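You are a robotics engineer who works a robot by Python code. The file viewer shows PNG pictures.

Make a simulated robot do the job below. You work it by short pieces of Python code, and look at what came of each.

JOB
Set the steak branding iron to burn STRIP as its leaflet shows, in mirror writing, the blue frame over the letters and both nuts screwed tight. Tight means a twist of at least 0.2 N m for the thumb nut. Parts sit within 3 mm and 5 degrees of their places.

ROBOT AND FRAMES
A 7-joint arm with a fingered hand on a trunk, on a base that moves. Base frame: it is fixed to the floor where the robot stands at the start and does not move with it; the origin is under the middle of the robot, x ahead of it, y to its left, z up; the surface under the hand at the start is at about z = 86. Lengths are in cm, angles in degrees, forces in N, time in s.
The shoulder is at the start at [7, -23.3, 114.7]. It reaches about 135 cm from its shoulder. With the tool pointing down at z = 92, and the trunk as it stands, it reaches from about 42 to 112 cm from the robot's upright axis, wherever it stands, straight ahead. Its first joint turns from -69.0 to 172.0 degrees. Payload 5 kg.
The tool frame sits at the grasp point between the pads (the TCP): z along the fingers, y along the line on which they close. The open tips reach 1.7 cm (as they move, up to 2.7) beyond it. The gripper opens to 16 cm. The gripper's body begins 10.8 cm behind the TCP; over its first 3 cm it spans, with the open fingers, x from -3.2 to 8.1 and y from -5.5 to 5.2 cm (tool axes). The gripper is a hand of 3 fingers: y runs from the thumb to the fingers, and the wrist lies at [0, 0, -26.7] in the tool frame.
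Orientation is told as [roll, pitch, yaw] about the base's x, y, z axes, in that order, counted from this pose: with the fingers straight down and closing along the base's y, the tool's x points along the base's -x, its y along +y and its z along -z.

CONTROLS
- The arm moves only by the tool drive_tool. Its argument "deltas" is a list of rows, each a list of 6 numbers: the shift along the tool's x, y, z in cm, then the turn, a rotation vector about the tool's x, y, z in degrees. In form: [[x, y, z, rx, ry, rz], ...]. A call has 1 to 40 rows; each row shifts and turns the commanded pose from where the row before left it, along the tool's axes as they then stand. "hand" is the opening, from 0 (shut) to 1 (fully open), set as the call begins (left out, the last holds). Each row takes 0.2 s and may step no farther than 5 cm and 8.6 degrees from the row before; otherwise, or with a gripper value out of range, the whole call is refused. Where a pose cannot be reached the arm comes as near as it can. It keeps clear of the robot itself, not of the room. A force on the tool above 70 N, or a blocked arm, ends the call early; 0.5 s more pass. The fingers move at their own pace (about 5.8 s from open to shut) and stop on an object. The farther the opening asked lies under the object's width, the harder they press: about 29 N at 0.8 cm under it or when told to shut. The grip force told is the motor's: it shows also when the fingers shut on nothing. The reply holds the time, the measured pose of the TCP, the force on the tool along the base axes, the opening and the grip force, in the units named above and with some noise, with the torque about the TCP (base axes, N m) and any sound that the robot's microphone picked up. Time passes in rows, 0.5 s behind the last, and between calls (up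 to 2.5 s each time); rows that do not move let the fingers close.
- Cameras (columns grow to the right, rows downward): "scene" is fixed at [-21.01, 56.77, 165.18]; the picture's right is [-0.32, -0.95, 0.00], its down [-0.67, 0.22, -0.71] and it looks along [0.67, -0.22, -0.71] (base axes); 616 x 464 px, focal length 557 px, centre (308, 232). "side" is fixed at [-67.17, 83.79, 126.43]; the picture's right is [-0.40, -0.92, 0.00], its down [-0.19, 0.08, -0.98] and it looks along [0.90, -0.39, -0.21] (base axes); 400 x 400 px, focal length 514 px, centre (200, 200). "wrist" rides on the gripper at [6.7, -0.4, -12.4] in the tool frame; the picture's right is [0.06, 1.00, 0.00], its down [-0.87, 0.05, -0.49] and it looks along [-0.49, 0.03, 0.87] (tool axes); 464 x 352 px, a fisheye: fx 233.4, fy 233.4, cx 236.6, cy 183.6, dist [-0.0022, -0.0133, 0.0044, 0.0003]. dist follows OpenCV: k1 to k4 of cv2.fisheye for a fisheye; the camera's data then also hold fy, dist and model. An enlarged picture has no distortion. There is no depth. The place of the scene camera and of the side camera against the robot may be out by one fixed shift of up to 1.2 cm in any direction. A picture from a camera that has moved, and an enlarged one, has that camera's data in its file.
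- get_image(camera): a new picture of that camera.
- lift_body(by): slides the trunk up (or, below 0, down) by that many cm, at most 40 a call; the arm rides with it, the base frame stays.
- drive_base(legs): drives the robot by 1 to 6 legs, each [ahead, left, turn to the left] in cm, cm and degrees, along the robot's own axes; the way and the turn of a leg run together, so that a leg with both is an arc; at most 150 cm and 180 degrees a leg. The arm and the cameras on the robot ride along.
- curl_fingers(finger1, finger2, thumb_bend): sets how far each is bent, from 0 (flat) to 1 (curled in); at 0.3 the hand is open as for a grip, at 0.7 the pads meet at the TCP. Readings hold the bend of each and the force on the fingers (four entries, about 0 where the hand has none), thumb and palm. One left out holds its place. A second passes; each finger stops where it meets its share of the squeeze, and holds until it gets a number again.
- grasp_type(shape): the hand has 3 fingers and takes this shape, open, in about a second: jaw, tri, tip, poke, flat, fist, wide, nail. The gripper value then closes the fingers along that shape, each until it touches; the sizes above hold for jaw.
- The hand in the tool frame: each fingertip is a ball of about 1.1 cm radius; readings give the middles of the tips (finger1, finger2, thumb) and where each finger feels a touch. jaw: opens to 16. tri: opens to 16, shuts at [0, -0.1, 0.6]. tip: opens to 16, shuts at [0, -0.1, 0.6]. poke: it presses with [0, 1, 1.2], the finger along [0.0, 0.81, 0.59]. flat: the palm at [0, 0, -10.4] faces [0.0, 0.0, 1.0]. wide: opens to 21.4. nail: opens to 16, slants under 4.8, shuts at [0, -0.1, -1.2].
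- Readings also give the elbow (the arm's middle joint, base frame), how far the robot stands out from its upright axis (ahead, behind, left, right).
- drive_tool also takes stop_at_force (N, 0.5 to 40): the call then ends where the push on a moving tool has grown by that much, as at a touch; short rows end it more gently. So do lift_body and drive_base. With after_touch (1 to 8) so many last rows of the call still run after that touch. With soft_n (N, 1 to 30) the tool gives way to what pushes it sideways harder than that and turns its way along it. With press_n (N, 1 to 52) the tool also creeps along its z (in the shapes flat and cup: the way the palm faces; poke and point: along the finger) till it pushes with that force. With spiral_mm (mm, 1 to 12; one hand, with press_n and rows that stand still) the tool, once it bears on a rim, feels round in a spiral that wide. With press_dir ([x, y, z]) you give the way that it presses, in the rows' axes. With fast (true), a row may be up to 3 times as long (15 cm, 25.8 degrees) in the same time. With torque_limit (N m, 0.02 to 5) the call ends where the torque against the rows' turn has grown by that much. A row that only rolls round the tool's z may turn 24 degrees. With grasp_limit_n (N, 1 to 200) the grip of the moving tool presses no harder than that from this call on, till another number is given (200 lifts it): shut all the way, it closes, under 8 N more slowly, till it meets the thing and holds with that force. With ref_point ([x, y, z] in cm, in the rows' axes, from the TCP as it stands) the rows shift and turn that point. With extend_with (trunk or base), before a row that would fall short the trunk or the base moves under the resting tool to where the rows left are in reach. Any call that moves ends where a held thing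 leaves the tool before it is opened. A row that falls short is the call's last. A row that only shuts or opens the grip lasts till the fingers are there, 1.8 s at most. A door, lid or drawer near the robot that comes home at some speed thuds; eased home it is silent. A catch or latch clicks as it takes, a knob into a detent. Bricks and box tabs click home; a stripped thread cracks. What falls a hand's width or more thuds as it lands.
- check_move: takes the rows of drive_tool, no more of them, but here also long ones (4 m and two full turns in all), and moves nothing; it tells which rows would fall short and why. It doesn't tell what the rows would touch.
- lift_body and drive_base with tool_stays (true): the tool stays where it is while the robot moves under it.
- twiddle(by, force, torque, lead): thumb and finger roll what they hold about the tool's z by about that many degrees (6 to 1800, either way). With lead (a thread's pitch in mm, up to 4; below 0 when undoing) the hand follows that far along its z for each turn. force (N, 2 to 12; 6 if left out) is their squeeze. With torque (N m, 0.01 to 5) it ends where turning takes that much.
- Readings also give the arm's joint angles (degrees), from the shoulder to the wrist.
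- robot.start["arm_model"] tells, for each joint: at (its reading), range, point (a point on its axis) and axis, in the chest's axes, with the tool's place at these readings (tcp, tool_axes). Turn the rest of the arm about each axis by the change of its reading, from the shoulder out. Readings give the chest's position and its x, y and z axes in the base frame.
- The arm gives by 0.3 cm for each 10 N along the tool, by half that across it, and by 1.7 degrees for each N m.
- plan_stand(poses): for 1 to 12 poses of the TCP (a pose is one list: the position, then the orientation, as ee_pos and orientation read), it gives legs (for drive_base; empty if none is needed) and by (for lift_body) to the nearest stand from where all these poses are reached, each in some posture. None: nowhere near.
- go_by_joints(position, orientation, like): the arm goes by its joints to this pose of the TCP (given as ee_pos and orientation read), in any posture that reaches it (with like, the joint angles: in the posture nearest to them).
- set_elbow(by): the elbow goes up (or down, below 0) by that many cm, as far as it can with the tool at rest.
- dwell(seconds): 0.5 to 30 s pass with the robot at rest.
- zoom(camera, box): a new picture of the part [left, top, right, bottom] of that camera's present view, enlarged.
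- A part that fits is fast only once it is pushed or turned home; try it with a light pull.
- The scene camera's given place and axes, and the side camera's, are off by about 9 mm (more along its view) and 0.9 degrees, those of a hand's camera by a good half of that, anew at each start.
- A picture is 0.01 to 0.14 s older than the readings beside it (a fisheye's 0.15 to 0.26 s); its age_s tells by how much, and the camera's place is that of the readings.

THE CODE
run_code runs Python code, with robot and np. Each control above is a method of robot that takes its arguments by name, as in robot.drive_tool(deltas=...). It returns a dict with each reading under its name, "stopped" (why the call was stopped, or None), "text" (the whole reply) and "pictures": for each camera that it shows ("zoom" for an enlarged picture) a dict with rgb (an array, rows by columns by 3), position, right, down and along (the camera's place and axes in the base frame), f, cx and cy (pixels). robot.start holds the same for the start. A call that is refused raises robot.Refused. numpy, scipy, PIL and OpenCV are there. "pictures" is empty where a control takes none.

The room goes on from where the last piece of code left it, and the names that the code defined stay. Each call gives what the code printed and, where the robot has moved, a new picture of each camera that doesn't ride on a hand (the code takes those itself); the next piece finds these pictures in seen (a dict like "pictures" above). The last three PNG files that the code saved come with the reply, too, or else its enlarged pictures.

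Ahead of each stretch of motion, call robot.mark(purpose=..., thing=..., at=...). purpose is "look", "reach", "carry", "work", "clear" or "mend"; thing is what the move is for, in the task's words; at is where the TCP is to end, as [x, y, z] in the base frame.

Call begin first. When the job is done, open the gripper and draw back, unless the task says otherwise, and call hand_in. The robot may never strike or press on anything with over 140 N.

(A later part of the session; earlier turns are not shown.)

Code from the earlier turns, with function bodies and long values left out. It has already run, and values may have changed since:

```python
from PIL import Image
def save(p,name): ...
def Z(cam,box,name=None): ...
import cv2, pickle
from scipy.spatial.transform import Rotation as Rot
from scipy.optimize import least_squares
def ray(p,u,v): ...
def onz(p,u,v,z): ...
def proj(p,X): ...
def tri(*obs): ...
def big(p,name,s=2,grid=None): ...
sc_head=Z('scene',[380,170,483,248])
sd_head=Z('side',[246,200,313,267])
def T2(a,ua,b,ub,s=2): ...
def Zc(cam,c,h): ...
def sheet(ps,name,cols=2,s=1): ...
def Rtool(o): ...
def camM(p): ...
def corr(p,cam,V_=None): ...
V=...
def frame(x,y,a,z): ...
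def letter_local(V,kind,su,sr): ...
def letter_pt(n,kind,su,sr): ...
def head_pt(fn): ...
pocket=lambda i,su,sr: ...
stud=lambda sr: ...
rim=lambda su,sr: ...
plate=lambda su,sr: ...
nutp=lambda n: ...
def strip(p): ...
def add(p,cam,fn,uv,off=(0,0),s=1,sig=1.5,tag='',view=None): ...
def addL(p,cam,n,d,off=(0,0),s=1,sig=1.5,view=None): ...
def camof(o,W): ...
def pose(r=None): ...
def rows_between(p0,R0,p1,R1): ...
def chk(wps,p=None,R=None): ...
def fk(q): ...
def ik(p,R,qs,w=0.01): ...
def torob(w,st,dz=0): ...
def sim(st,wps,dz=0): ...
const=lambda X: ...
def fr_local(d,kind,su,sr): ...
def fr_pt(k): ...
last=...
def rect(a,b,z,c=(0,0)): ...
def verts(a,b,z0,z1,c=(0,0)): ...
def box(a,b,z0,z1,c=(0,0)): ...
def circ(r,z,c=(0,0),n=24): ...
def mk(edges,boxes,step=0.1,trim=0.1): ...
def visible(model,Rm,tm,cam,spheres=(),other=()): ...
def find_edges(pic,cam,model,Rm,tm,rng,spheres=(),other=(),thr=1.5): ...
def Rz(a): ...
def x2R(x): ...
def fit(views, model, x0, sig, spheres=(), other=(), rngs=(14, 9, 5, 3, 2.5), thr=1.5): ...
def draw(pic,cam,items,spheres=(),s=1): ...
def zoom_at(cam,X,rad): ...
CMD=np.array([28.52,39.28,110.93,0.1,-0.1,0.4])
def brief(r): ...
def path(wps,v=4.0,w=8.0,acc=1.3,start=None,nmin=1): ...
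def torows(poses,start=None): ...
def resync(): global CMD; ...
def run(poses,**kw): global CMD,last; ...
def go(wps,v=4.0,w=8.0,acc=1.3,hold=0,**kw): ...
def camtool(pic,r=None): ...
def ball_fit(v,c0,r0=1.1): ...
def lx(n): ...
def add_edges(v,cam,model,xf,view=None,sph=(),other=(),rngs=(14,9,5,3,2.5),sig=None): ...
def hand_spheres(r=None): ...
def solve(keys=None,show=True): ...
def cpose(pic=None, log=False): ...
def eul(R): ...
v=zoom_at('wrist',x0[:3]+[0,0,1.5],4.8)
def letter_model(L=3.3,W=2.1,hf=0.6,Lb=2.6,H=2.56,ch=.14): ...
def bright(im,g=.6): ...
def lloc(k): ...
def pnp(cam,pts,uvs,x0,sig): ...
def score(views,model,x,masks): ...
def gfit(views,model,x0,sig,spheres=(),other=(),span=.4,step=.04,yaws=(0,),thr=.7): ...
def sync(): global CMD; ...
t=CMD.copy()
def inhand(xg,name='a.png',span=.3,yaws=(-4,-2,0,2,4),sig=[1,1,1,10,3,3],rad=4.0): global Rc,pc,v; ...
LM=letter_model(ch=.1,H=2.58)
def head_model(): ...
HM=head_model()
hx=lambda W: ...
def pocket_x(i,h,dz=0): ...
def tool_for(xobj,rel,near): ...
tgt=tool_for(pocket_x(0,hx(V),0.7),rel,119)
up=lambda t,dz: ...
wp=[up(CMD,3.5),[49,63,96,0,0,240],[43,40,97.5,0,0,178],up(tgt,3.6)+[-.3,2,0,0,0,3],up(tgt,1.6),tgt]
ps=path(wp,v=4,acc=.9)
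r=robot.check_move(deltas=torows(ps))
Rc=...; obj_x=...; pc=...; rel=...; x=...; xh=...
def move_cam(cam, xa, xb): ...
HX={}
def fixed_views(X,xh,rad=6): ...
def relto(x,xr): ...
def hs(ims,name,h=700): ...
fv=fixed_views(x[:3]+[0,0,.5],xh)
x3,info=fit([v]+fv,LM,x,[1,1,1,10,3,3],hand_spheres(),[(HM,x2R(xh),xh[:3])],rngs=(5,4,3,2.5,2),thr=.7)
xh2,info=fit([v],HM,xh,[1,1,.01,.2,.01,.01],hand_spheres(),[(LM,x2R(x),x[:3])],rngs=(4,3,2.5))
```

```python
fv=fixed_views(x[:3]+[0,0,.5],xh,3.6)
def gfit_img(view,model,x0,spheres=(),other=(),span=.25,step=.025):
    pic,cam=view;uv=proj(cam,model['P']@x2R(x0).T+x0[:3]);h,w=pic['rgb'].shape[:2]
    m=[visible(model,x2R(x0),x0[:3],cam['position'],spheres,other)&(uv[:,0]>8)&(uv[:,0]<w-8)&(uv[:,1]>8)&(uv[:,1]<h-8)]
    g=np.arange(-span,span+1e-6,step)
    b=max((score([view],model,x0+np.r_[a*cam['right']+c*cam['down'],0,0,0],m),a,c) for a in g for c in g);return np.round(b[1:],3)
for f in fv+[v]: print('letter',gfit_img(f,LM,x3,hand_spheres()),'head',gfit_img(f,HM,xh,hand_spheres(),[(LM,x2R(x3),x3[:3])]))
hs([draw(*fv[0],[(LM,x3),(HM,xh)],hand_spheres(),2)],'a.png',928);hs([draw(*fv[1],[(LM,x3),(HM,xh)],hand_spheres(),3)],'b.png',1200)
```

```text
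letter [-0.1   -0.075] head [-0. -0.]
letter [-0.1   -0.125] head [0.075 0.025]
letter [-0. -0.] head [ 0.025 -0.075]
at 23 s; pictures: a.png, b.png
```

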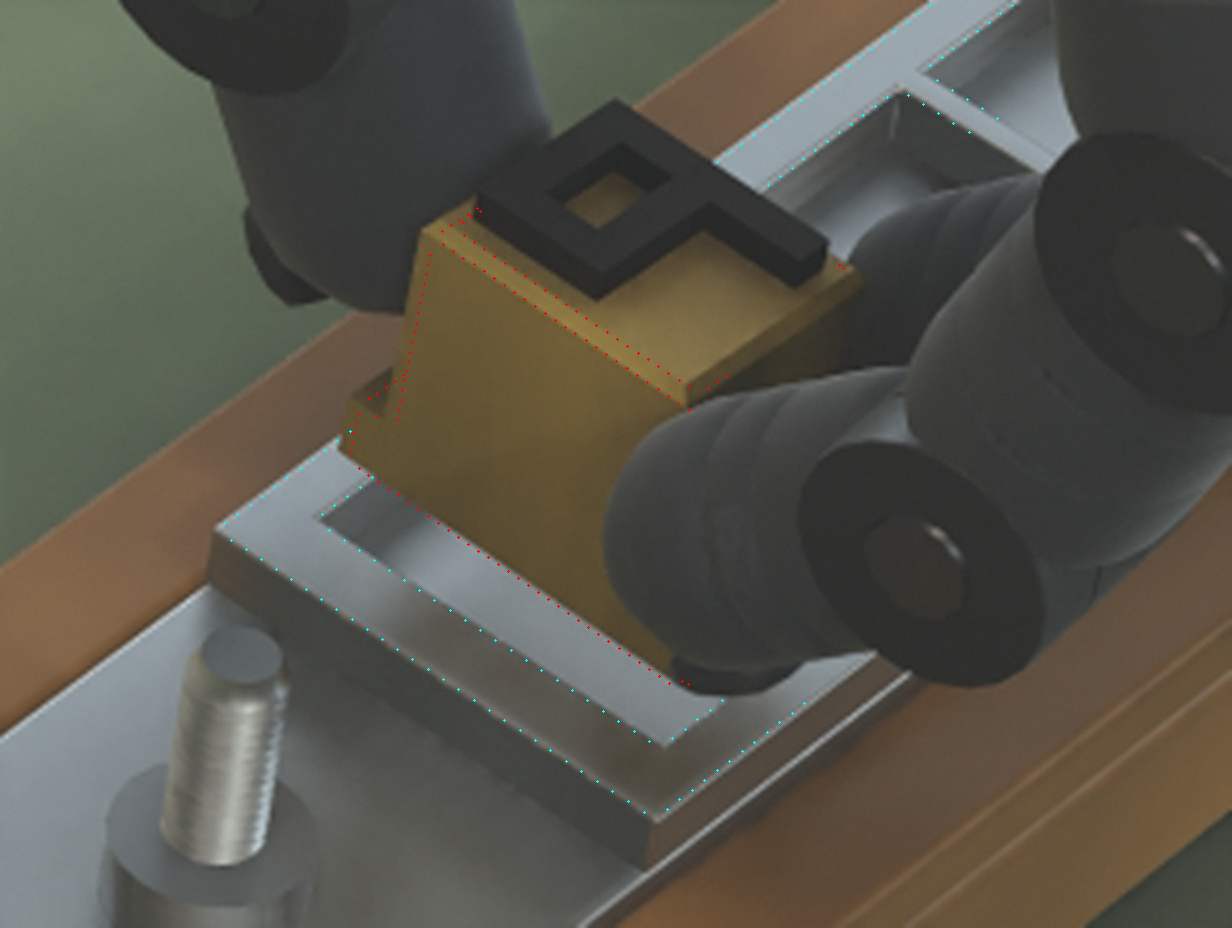

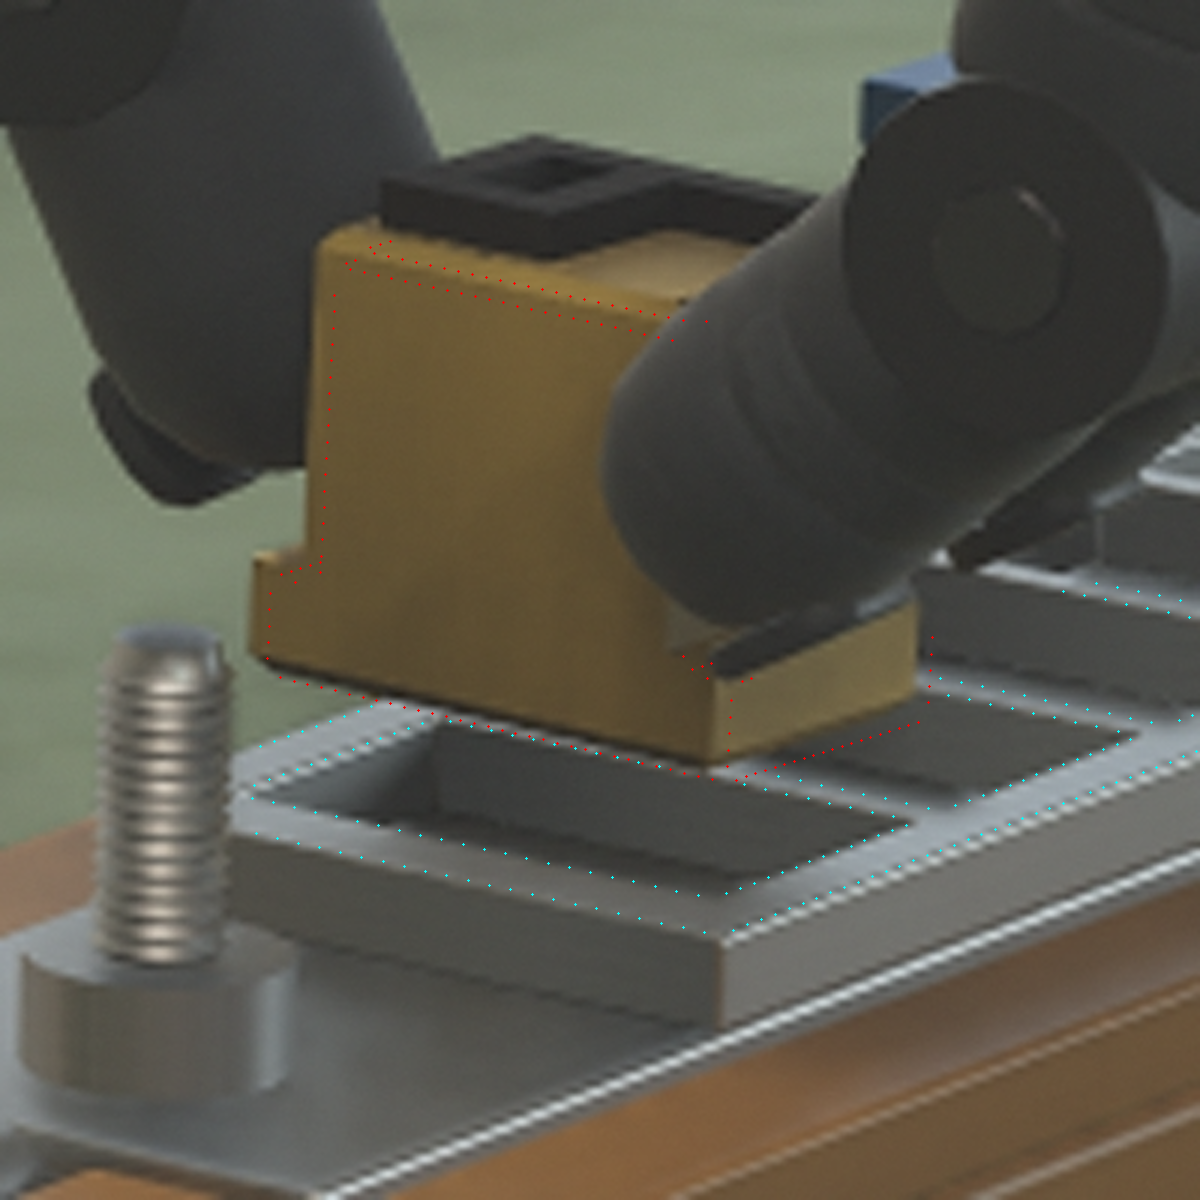

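```python
x,rel=inhand(x,span=.16)
vh=zoom_at('wrist',pocket_x(1.6,hx(V))[:3],7.5)
xh_old=xh
xh,info=gfit([vh],HM,xh,[1,1,1,5,.2,.2],hand_spheres(),[(LM,x2R(x),x[:3])],span=.2,step=.04);print(xh,info['n'],info['med'],info['sd'],vh[0]['age_s'])
print(relto(x,pocket_x(0,xh)))
sheet([draw(*v,[(LM,x),(HM,xh)],hand_spheres(),2.5)],'a.png',1)
print(robot.get_image(camera='wrist')['text'])
```

```text
tool [45.23  12.205 92.845] [ -0.167   0.062 119.362] 
letter [45.022 12.318 90.268 23.412  1.456 -0.013] 179 0.13 [0.019 0.024 0.055 0.412 0.349 0.482] in tool [-0.203  0.133  2.577] yaw diff 5.949920195657299
[47.333  7.774 89.572 24.895 -0.027 -0.004] 475 0.29 [0.01  0.011 0.037 0.147 0.193 0.197] 0.23
[-0.184  0.094  0.698 -1.483  1.341 -0.632]
taken
at 23 s; pictures: a.png
```

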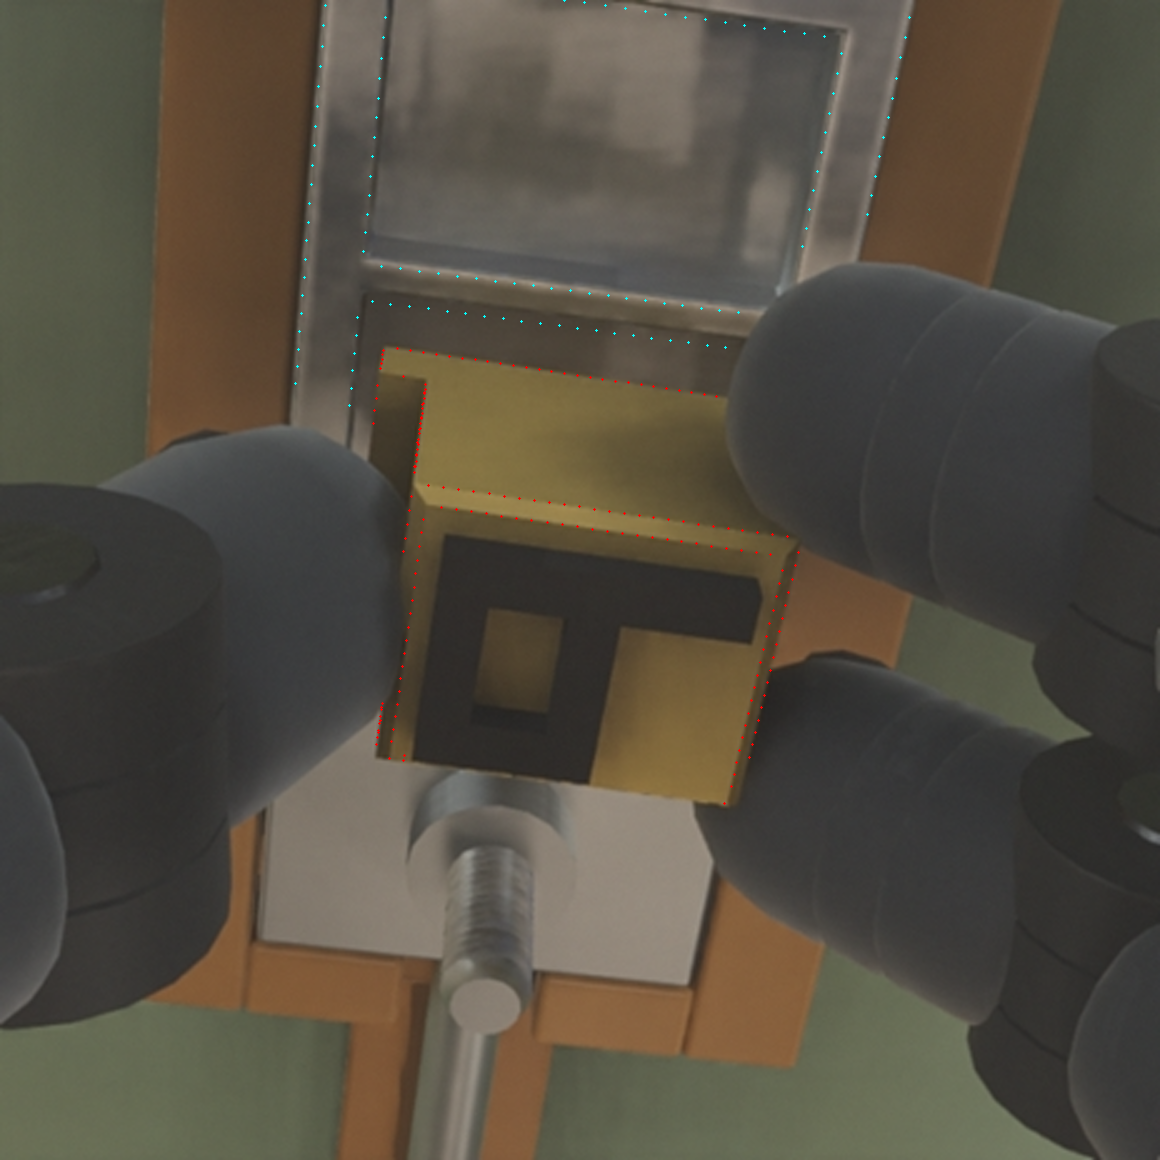

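```python
cs={4:[(520,123),(763,169),(724,367),(501,329)],3:[(499,351),(720,389),(687,552),(483,520)],2:[(481,538),(684,570),(657,707),(468,680)],1:[(467,694),(654,721)]}
sg_=[(1,-1),(-1,-1),(-1,1),(1,1)]
ob=[(vh[1],i,sg_[j],np.array(uv)/2.5) for i,l in cs.items() for j,uv in enumerate(l)]+[(v[1],0,(1,-1),np.array((364,293))/2.5),(v[1],1,(1,1),np.array((367,258))/2.5),(v[1],1,(-1,-1),np.array((847,30))/2.5)]
def rs(y):
    x_=np.r_[y[:4],0,0];return np.concatenate([proj(c,x_[:3]+x2R(x_)@[s[0]*y[4]/2,(2-i)*2.5+s[1]*y[5]/2,0])[0]-uv for c,i,s,uv in ob])
s=least_squares(rs,np.r_[xh[:4],3.4,2.2]);print(s.x,abs(s.fun).mean(),s.fun[-6:]);xh_m=np.r_[s.x[:4],0,0];print(relto(xh_m,xh),relto(x,pocket_x(0,xh_m)))
```

```text
[47.31   7.76  89.397 24.94   3.41   2.237] 0.23278160948041496 [ 0.258 -0.839  0.226  0.511 -0.394  0.799]
[-0.027 -0.003 -0.175  0.046  0.026 -0.008] [-0.153  0.098  0.871 -1.528  1.315 -0.625]
at 23 s; pictures: none, as the robot has not moved
```

```python
def head_model():
    E=rect(4.32,13.46,0);B=[box(4.3,21.8,-1.3,-.62),box(.44,13.45,-.62,0,(1.935,0)),box(.44,13.45,-.62,0,(-1.935,0)),box(4.3,.6,-.62,0,(0,6.42)),box(4.3,.6,-.62,0,(0,-6.42))]
    for i in range(5): E+=rect(3.41,2.23,0,(0,(2-i)*2.5))
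    for i in range(4): B.append(box(3.4,.27,-.62,0,(0,(1.5-i)*2.5)))
    for s in(1,-1): B.append(box(.75,.75,0,1.95,(0,s*9.4)));B.append(box(1.5,1.5,-.62,0.05,(0,s*9.4)))
    return mk(E,B,step=.15)
HM=head_model();XH=xh_m.copy()
def carry_cmd(xfrom,xto,base=None):
    # commanded pose after the held thing is moved from xfrom to xto
    base=CMD if base is None else base
    Rr=x2R(xto)@x2R(xfrom).T;dp=Rr@(pc-xfrom[:3])+xto[:3]-pc;o=eul(Rr@Rtool(base[3:]));o[2]+=360*np.round((base[5]-o[2])/360);return np.r_[base[:3]+dp,o]
def look_pocket(i,placed=(),name='a.png'):
    global x,rel,xh,vh
    pc_,Rc_=cpose();x,rel=inhand(obj_x(rel,pc_,Rc_),span=.16)
    vh=zoom_at('wrist',pocket_x(min(i+1.0,4),XH)[:3],6.0)
    oth=[(LM,x2R(x),x[:3])]+[(LM,x2R(XH),pocket_x(j,XH,-.6)[:3]) for j in placed]
    xh,info=gfit([vh,v],HM,XH,[1,1,.02,.3,.05,.05],hand_spheres(),oth,span=.2,step=.04)
    print('head',xh,info['n'],info['med'],'OFFSET',relto(x,pocket_x(i,xh)))
    sheet([draw(*vh,[(LM,x),(HM,xh)],hand_spheres(),2.5)],name,1)
t=carry_cmd(x,pocket_x(0,XH,0.3));print(t-CMD)
run([(CMD+t)/2,t,t])
look_pocket(0)
fv=fixed_views(x[:3]+[0,0,.5],xh,3.6);hs([f[0]['rgb'] for f in fv],'b.png',600)
```

```text
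[ 0.182  0.047 -0.569  0.722  1.265  1.536]
stop: None | t 24.1 pos [45.51, 12.22, 92.19] ori [0.6, 1.5, 120.6] F [0.5, -0.6, -1.8] T [-0.02, 0.02, 0.01] gap 2.05 grip 6.8 ff [2.8, 4.6, 0.1, 0.0, 6.8, 0.1] 
  tips [[1.51, 2.14, 0.6], [-1.5, 2.11, 0.61], [0.0, -2.07, 0.52]] q [131.7, 50.5, -122.0, 135.7, -74.9, 19.0, -13.1] cmd [ 45.67  12.3   92.19   0.72   1.26 120.74]
   {'touch': [[0.76, 1.51, 0.64], [-1.25, 1.31, 0.59], [-0.02, -1.19, 0.48]], "joints allow a turn about the tool's z of": [180.0, -160.0]}
tool [45.53  12.194 92.306] [  0.539   1.377 120.8  ] 
letter [45.322 12.231 89.751 24.884 -0.015  0.024] 183 0.13 [0.019 0.022 0.054 0.409 0.353 0.469] in tool [-0.2    0.136  2.553] yaw diff 5.915774476750428
head [47.315  7.686 89.4   25.018 -0.001  0.   ] 414 0.26 OFFSET [ 0.116 -0.039  0.351 -0.135 -0.003  0.028]
at 24 s; pictures: scene, side, a.png, b.png
```

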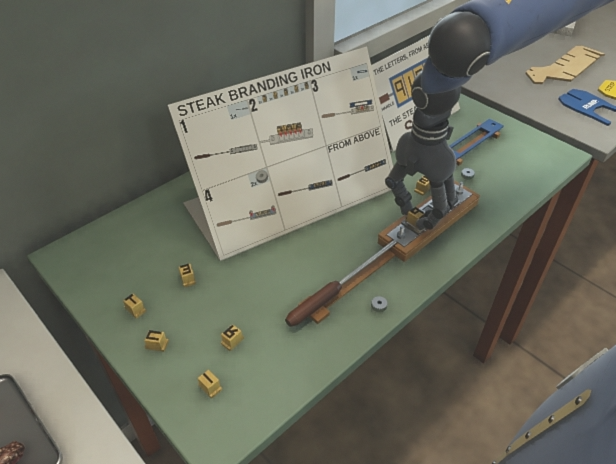

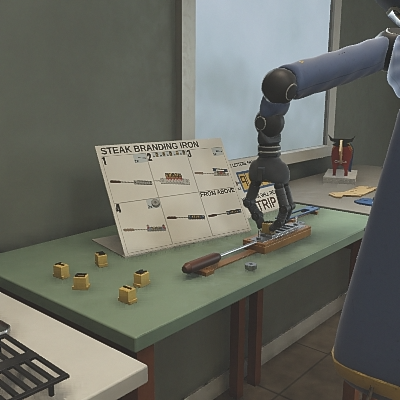

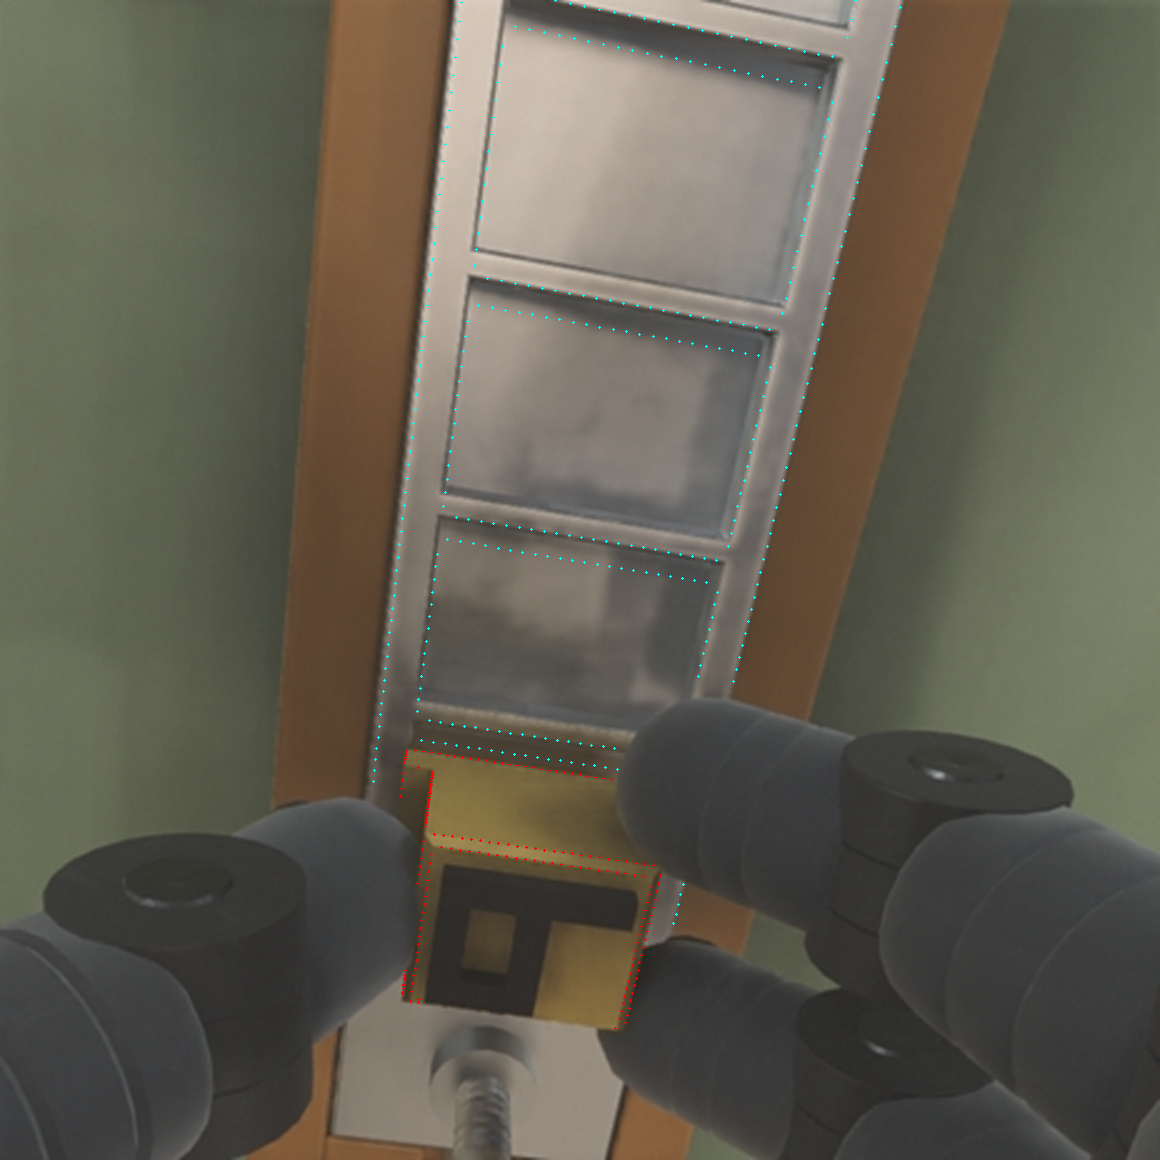

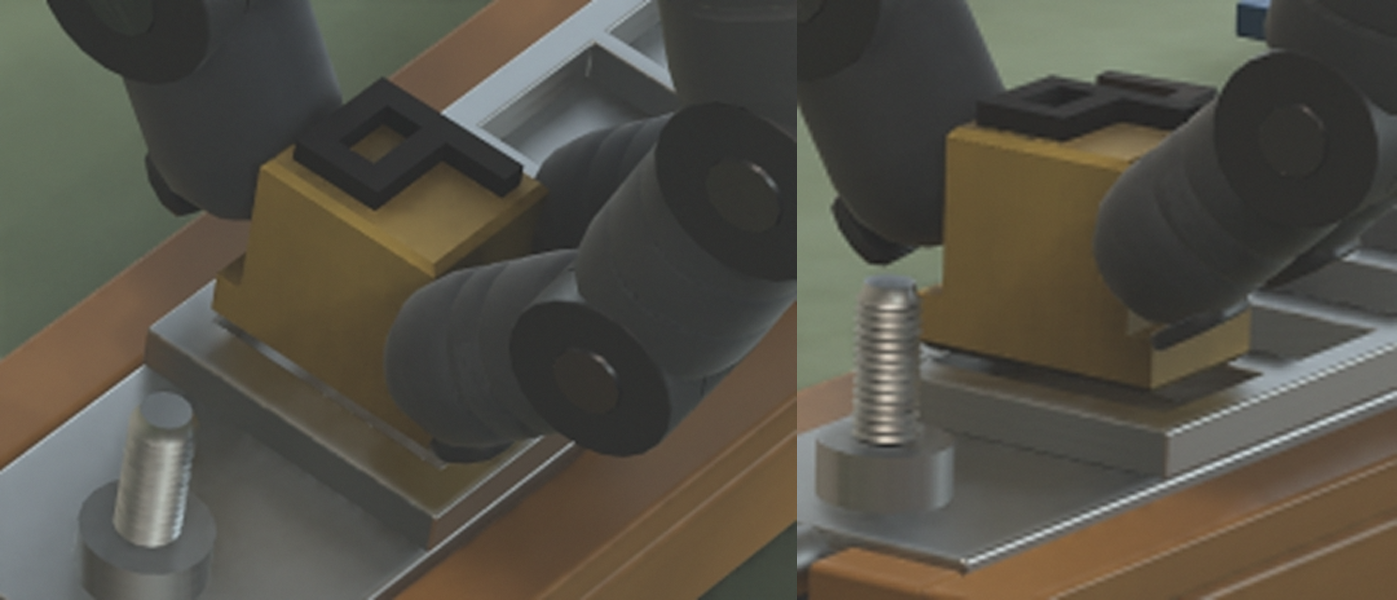

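```python
fv=fixed_views(x[:3]+[0,0,.5],XH,4.5)
for f in fv: print('letter',gfit_img(f,LM,x,hand_spheres(),span=.4),'head',gfit_img(f,HM,XH,hand_spheres(),[(LM,x2R(x),x[:3])],span=.4))
hs([draw(*f,[(LM,x),(HM,XH)],hand_spheres(),2) for f in fv],'b.png',700)
vh=zoom_at('wrist',pocket_x(1.6,XH)[:3],7.5);pc,Rc=cpose();print(pc,eul(Rc))
xh,info=gfit([vh],HM,XH,[1,1,.02,.3,.05,.05],hand_spheres(),[(LM,x2R(x),x[:3])],span=.5,step=.04)
print(xh,relto(xh,XH),info['n'],info['med'],'OFFSET',relto(x,pocket_x(0,xh)))
sheet([draw(*vh,[(LM,x),(HM,xh)],hand_spheres(),2.5)],'a.png',1)
print(last['text'])
```

```text
letter [-0.125  0.2  ] head [-0.025  0.   ]
letter [-0.125  0.125] head [0.15 0.  ]
[45.53  12.194 92.306] [  0.539   1.377 120.8  ]
[47.471  7.452 89.411 24.962 -0.005 -0.   ] [ 0.016 -0.346  0.014  0.022 -0.005  0.002] 473 0.46 OFFSET [ 0.069  0.239  0.34  -0.078  0.001  0.027]
clock: 24.1
ee_pos: [45.51, 12.22, 92.19]
orientation: [0.6, 1.5, 120.6]
wrist_force: [0.5, -0.6, -1.8]
wrist_torque: [-0.02, 0.02, 0.01]
finger_gap: 2.05
grip_force: 6.8
shape: tip
bend: [0.65, 0.65, 0.65]
finger forces: [2.8, 4.6, 0.1, 0.0, 6.8, 0.1]
fingertips: [[1.51, 2.14, 0.6], [-1.5, 2.11, 0.61], [0.0, -2.07, 0.52]]
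touch: [[0.76, 1.51, 0.64], [-1.25, 1.31, 0.59], [-0.02, -1.19, 0.48]]
joint angles: [131.7, 50.5, -122.0, 135.7, -74.9, 19.0, -13.1]
elbow: [47.19, -28.22, 138.54]
joints allow a turn about the tool's z of: [180.0, -160.0]
trunk travel left (down, up): [-53.7, 40.3]
robot x, y, heading: [-14.87, 12.03, 27.5]
stands out: [61.7, 28.0, 28.0, 74.6]
chest position: [-14.57, 11.71, 114.66]
chest axes: [[0.8875, 0.4608, -0.0034], [-0.4608, 0.8875, 0.0044], [0.0051, -0.0024, 1.0]]
at 24 s; pictures: b.png, a.png
```

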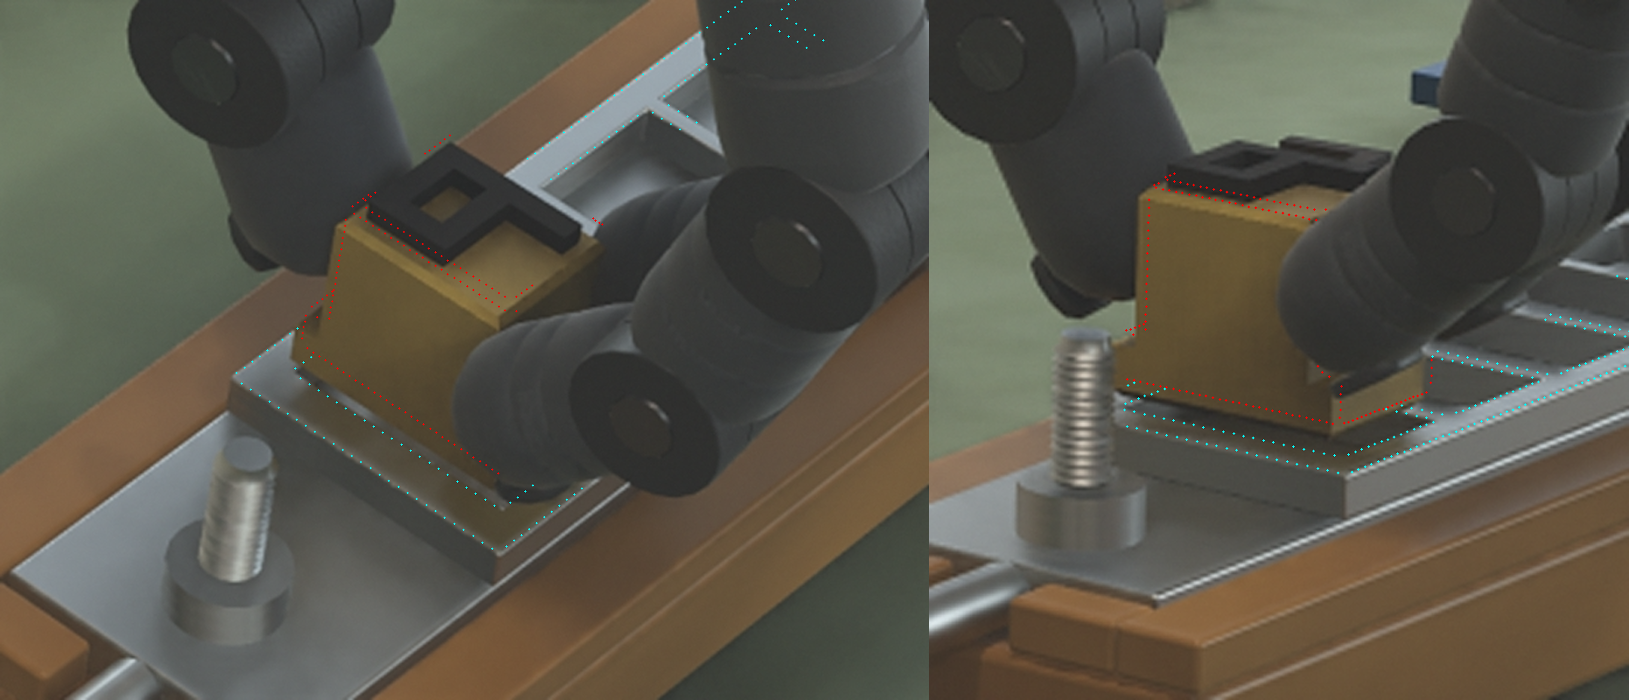

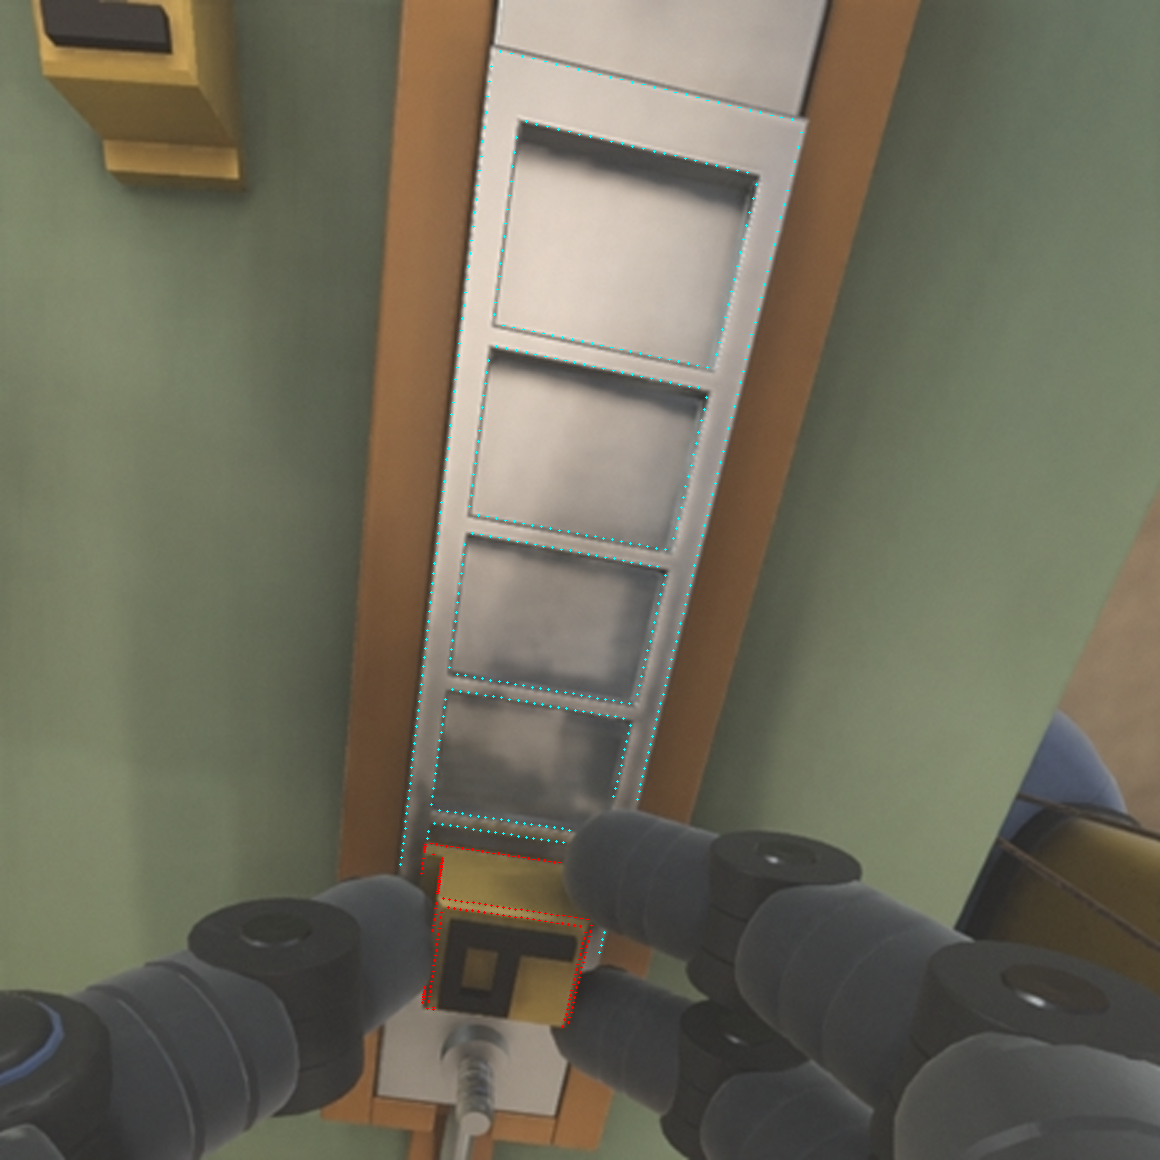

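```python
xf,info=fit([vh],HM,xh,[1,1,.3,.5,2,2],hand_spheres(),[(LM,x2R(x),x[:3])],rngs=(3,2.5,2),thr=.7);print('free tilt',relto(xf,XH),info['sd'])
def look_pocket(i,placed=(),name='a.png'):
    global x,rel,xh,vh
    pc_,Rc_=cpose();x,rel=inhand(obj_x(rel,pc_,Rc_),span=.2)
    vh=zoom_at('wrist',pocket_x((i+3.2)/2,XH)[:3],7.5-.7*i)
    oth=[(LM,x2R(x),x[:3])]+[(LM,x2R(XH),pocket_x(j,XH,-.6)[:3]) for j in placed]
    xh,info=gfit([vh],HM,XH,[1,1,.05,.3,.1,.1],hand_spheres(),oth,span=.6,step=.04)
    print('head',relto(xh,XH),info['n'],info['med'],'OFFSET',relto(x,pocket_x(i,xh)))
    sheet([draw(*vh,[(LM,x),(HM,xh)],hand_spheres(),2.5)],name,1)
    fv=fixed_views(x[:3]+[0,0,.5],xh,4);hs([draw(*f,[(LM,x),(HM,xh)],hand_spheres(),2) for f in fv],'b.png',650)
    print('fixed cams see letter off by',[gfit_img(f,LM,x,hand_spheres(),oth[1:]) for f in fv])
def shift(du=0,dl=0,dz=0,dyaw=0,base=None):
    b=CMD if base is None else base;return b+np.r_[Rz(XH[3])@[du,dl,dz],0,0,dyaw]
t=shift(-.07,-.24,-.1)
run([t,t])
look_pocket(0)
```

```text
free tilt [ 0.021 -0.33   0.119  0.028  0.364  0.772] [0.012 0.012 0.052 0.151 0.734 1.021]
stop: None | t 24.7 pos [45.48, 12.04, 92.19] ori [0.6, 1.5, 120.6] F [-0.4, 0.3, -1.4] T [-0.02, -0.01, 0.0] gap 2.05 grip 6.4 ff [2.8, 4.7, 0.1, 0.0, 6.8, 0.1] 
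  tips [[1.51, 2.14, 0.6], [-1.5, 2.11, 0.61], [0.0, -2.07, 0.52]] q [131.7, 50.8, -122.1, 135.9, -75.0, 18.8, -13.3] cmd [ 45.71  12.05  92.09   0.72   1.26 120.74]
   {'touch': [[0.77, 1.5, 0.57], [-1.31, 1.26, 0.61], [-0.04, -1.26, 0.56]], "joints allow a turn about the tool's z of": [180.0, -160.0]}
tool [45.468 11.944 92.099] [  0.594   1.399 120.725] 
letter [45.256 11.966 89.525 24.832 -0.072  0.131] 169 0.12 [0.018 0.024 0.06  0.432 0.345 0.467] in tool [-0.19   0.144  2.572] yaw diff 5.89255268388861
head [-0.092 -0.328 -0.024 -0.083  0.014  0.004] 463 0.51 OFFSET [-0.004  0.008  0.151 -0.025 -0.024  0.145]
fixed cams see letter off by [array([ 0.125, -0.   ]), array([ 0.1  , -0.025])]
at 25 s; pictures: scene, side, a.png, b.png
```

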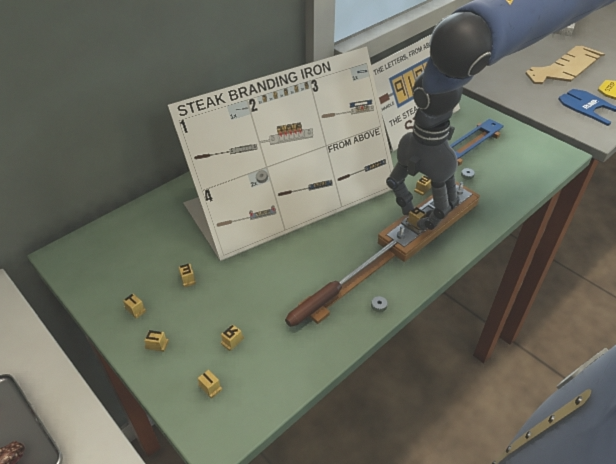

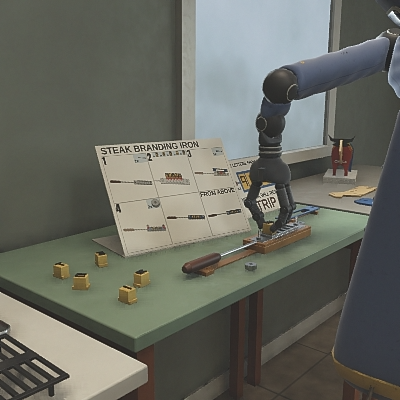

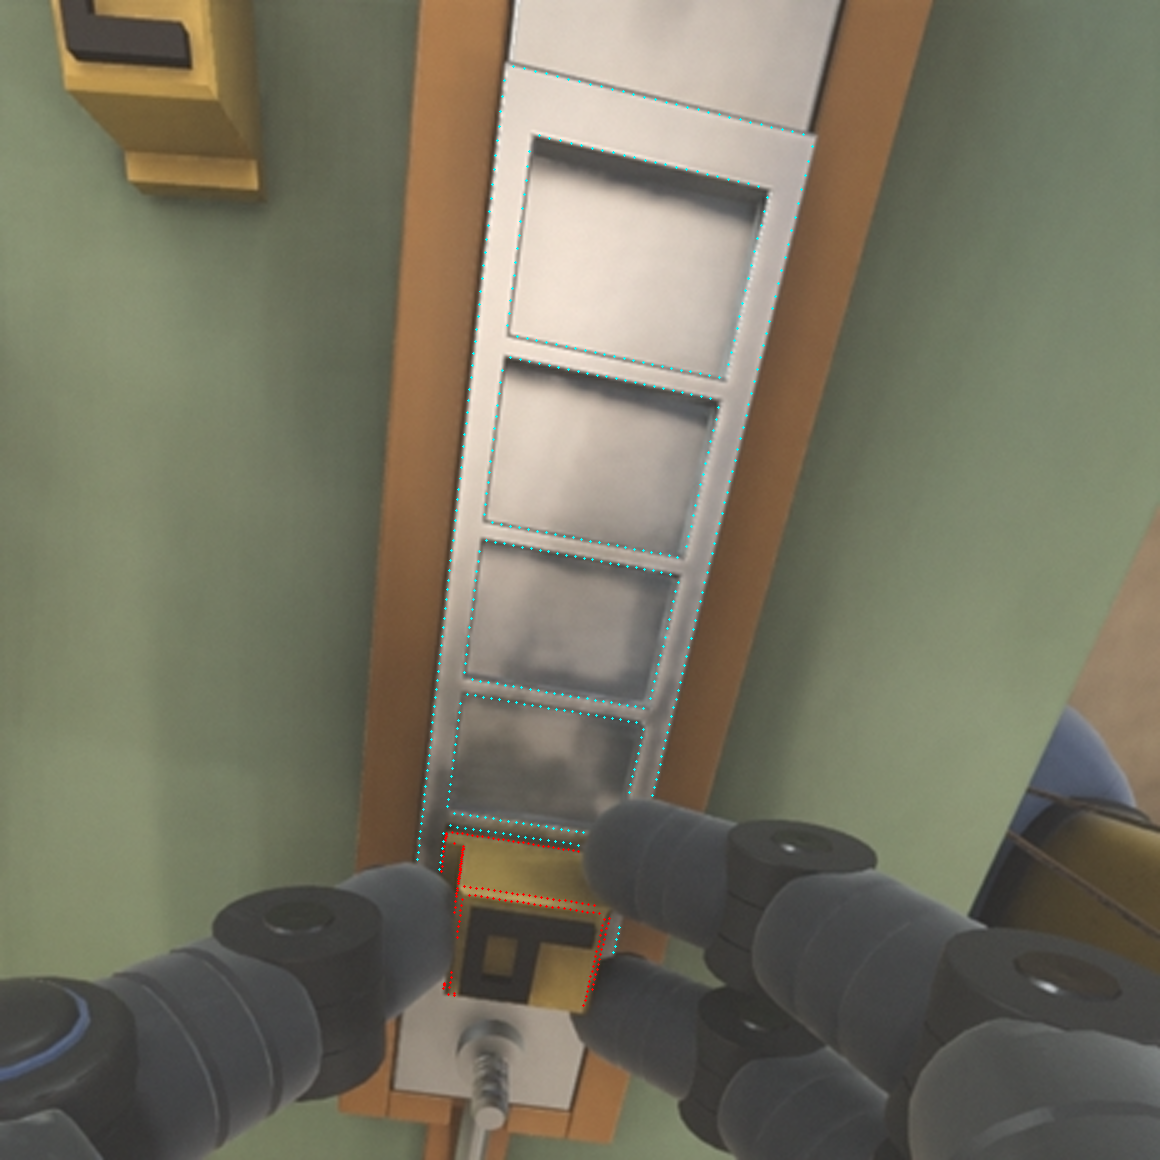

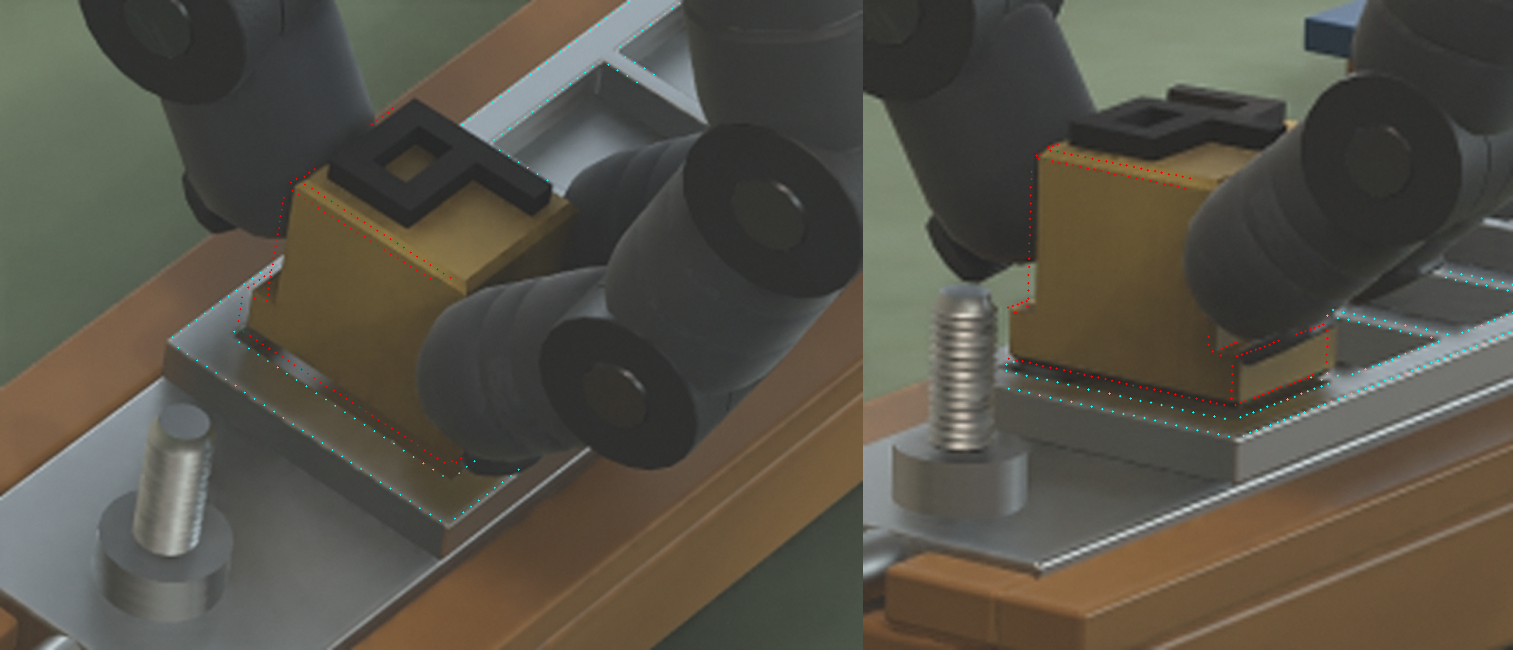

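```python
look_pocket(0)
vz=zoom_at('wrist',pocket_x(0,xh)[:3]+Rz(25)@[0.3,-1,0],2.3);big(vz[0],'a.png',2)
print(robot.get_image(camera='wrist'))if 0 else None
```

```text
tool [45.469 11.955 92.109] [  0.595   1.41  120.711] 
letter [45.255 11.962 89.539 24.851 -0.074  0.161] 170 0.12 [0.018 0.024 0.06  0.433 0.345 0.464] in tool [-0.179  0.154  2.568] yaw diff 5.859528994596971
head [-0.092 -0.329 -0.025 -0.081  0.014  0.005] 462 0.53 OFFSET [-0.006  0.006  0.165 -0.008 -0.013  0.173]
fixed cams see letter off by [array([ 0.125, -0.   ]), array([ 0.075, -0.025])]
at 25 s; pictures: b.png, a.png
```

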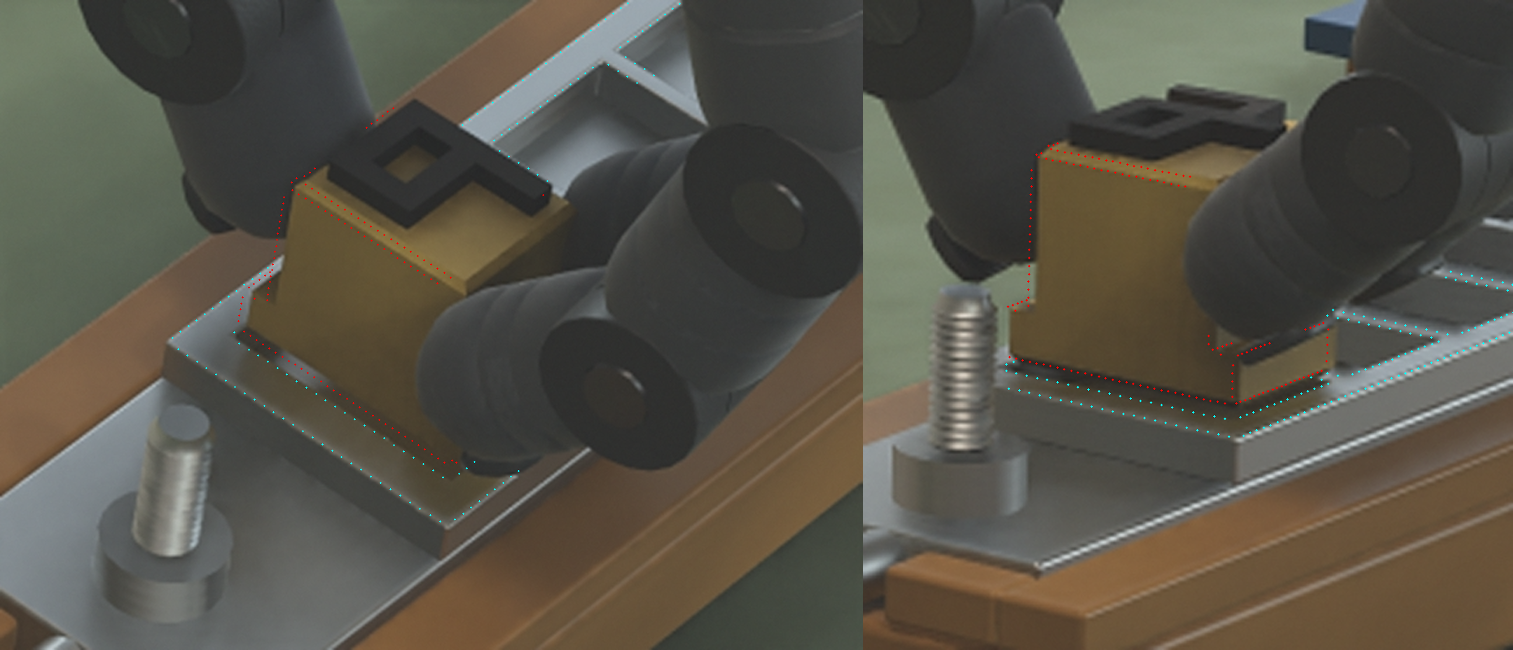

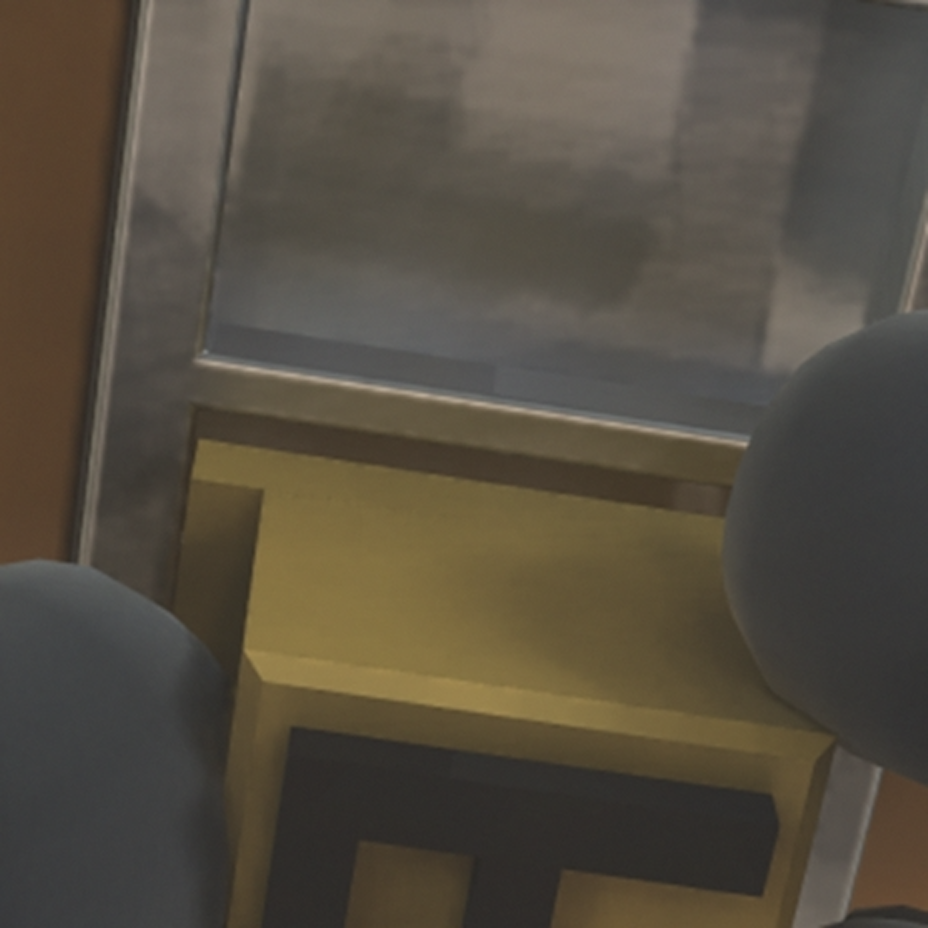

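```python
last=robot.dwell(seconds=0.8);brief(last)
look_pocket(0)
```

```text
stop: None | t 25.5 pos [45.49, 12.05, 92.19] ori [0.6, 1.5, 120.6] F [0.6, 1.0, -2.0] T [0.02, -0.01, 0.01] gap 2.05 grip 6.6 ff [2.8, 4.6, 0.0, 0.0, 6.8, 0.1] 
  tips [[1.51, 2.14, 0.6], [-1.5, 2.11, 0.61], [0.0, -2.07, 0.52]] q [131.7, 50.8, -122.1, 135.9, -75.0, 18.8, -13.3] cmd [ 45.71  12.05  92.09   0.72   1.26 120.74]
   {'mean force': [-0.16, 0.11, -1.13], 'touch': [[0.79, 1.57, 0.68], [-1.24, 1.25, 0.62], [-0.08, -1.2, 0.53]]}
tool [45.481 11.98  92.116] [  0.605   1.432 120.686] 
letter [45.267 11.981 89.528 24.835 -0.066  0.144] 168 0.12 [0.018 0.024 0.061 0.433 0.345 0.469] in tool [-0.176  0.156  2.586] yaw diff 5.850159513358591
head [-0.028 -0.223  0.008 -0.109  0.011  0.005] 470 0.45 OFFSET [-0.054 -0.088  0.122  0.004 -0.011  0.154]
fixed cams see letter off by [array([-0.   , -0.025]), array([-0.  , -0.05])]
at 26 s; pictures: scene, side, a.png, b.png
```

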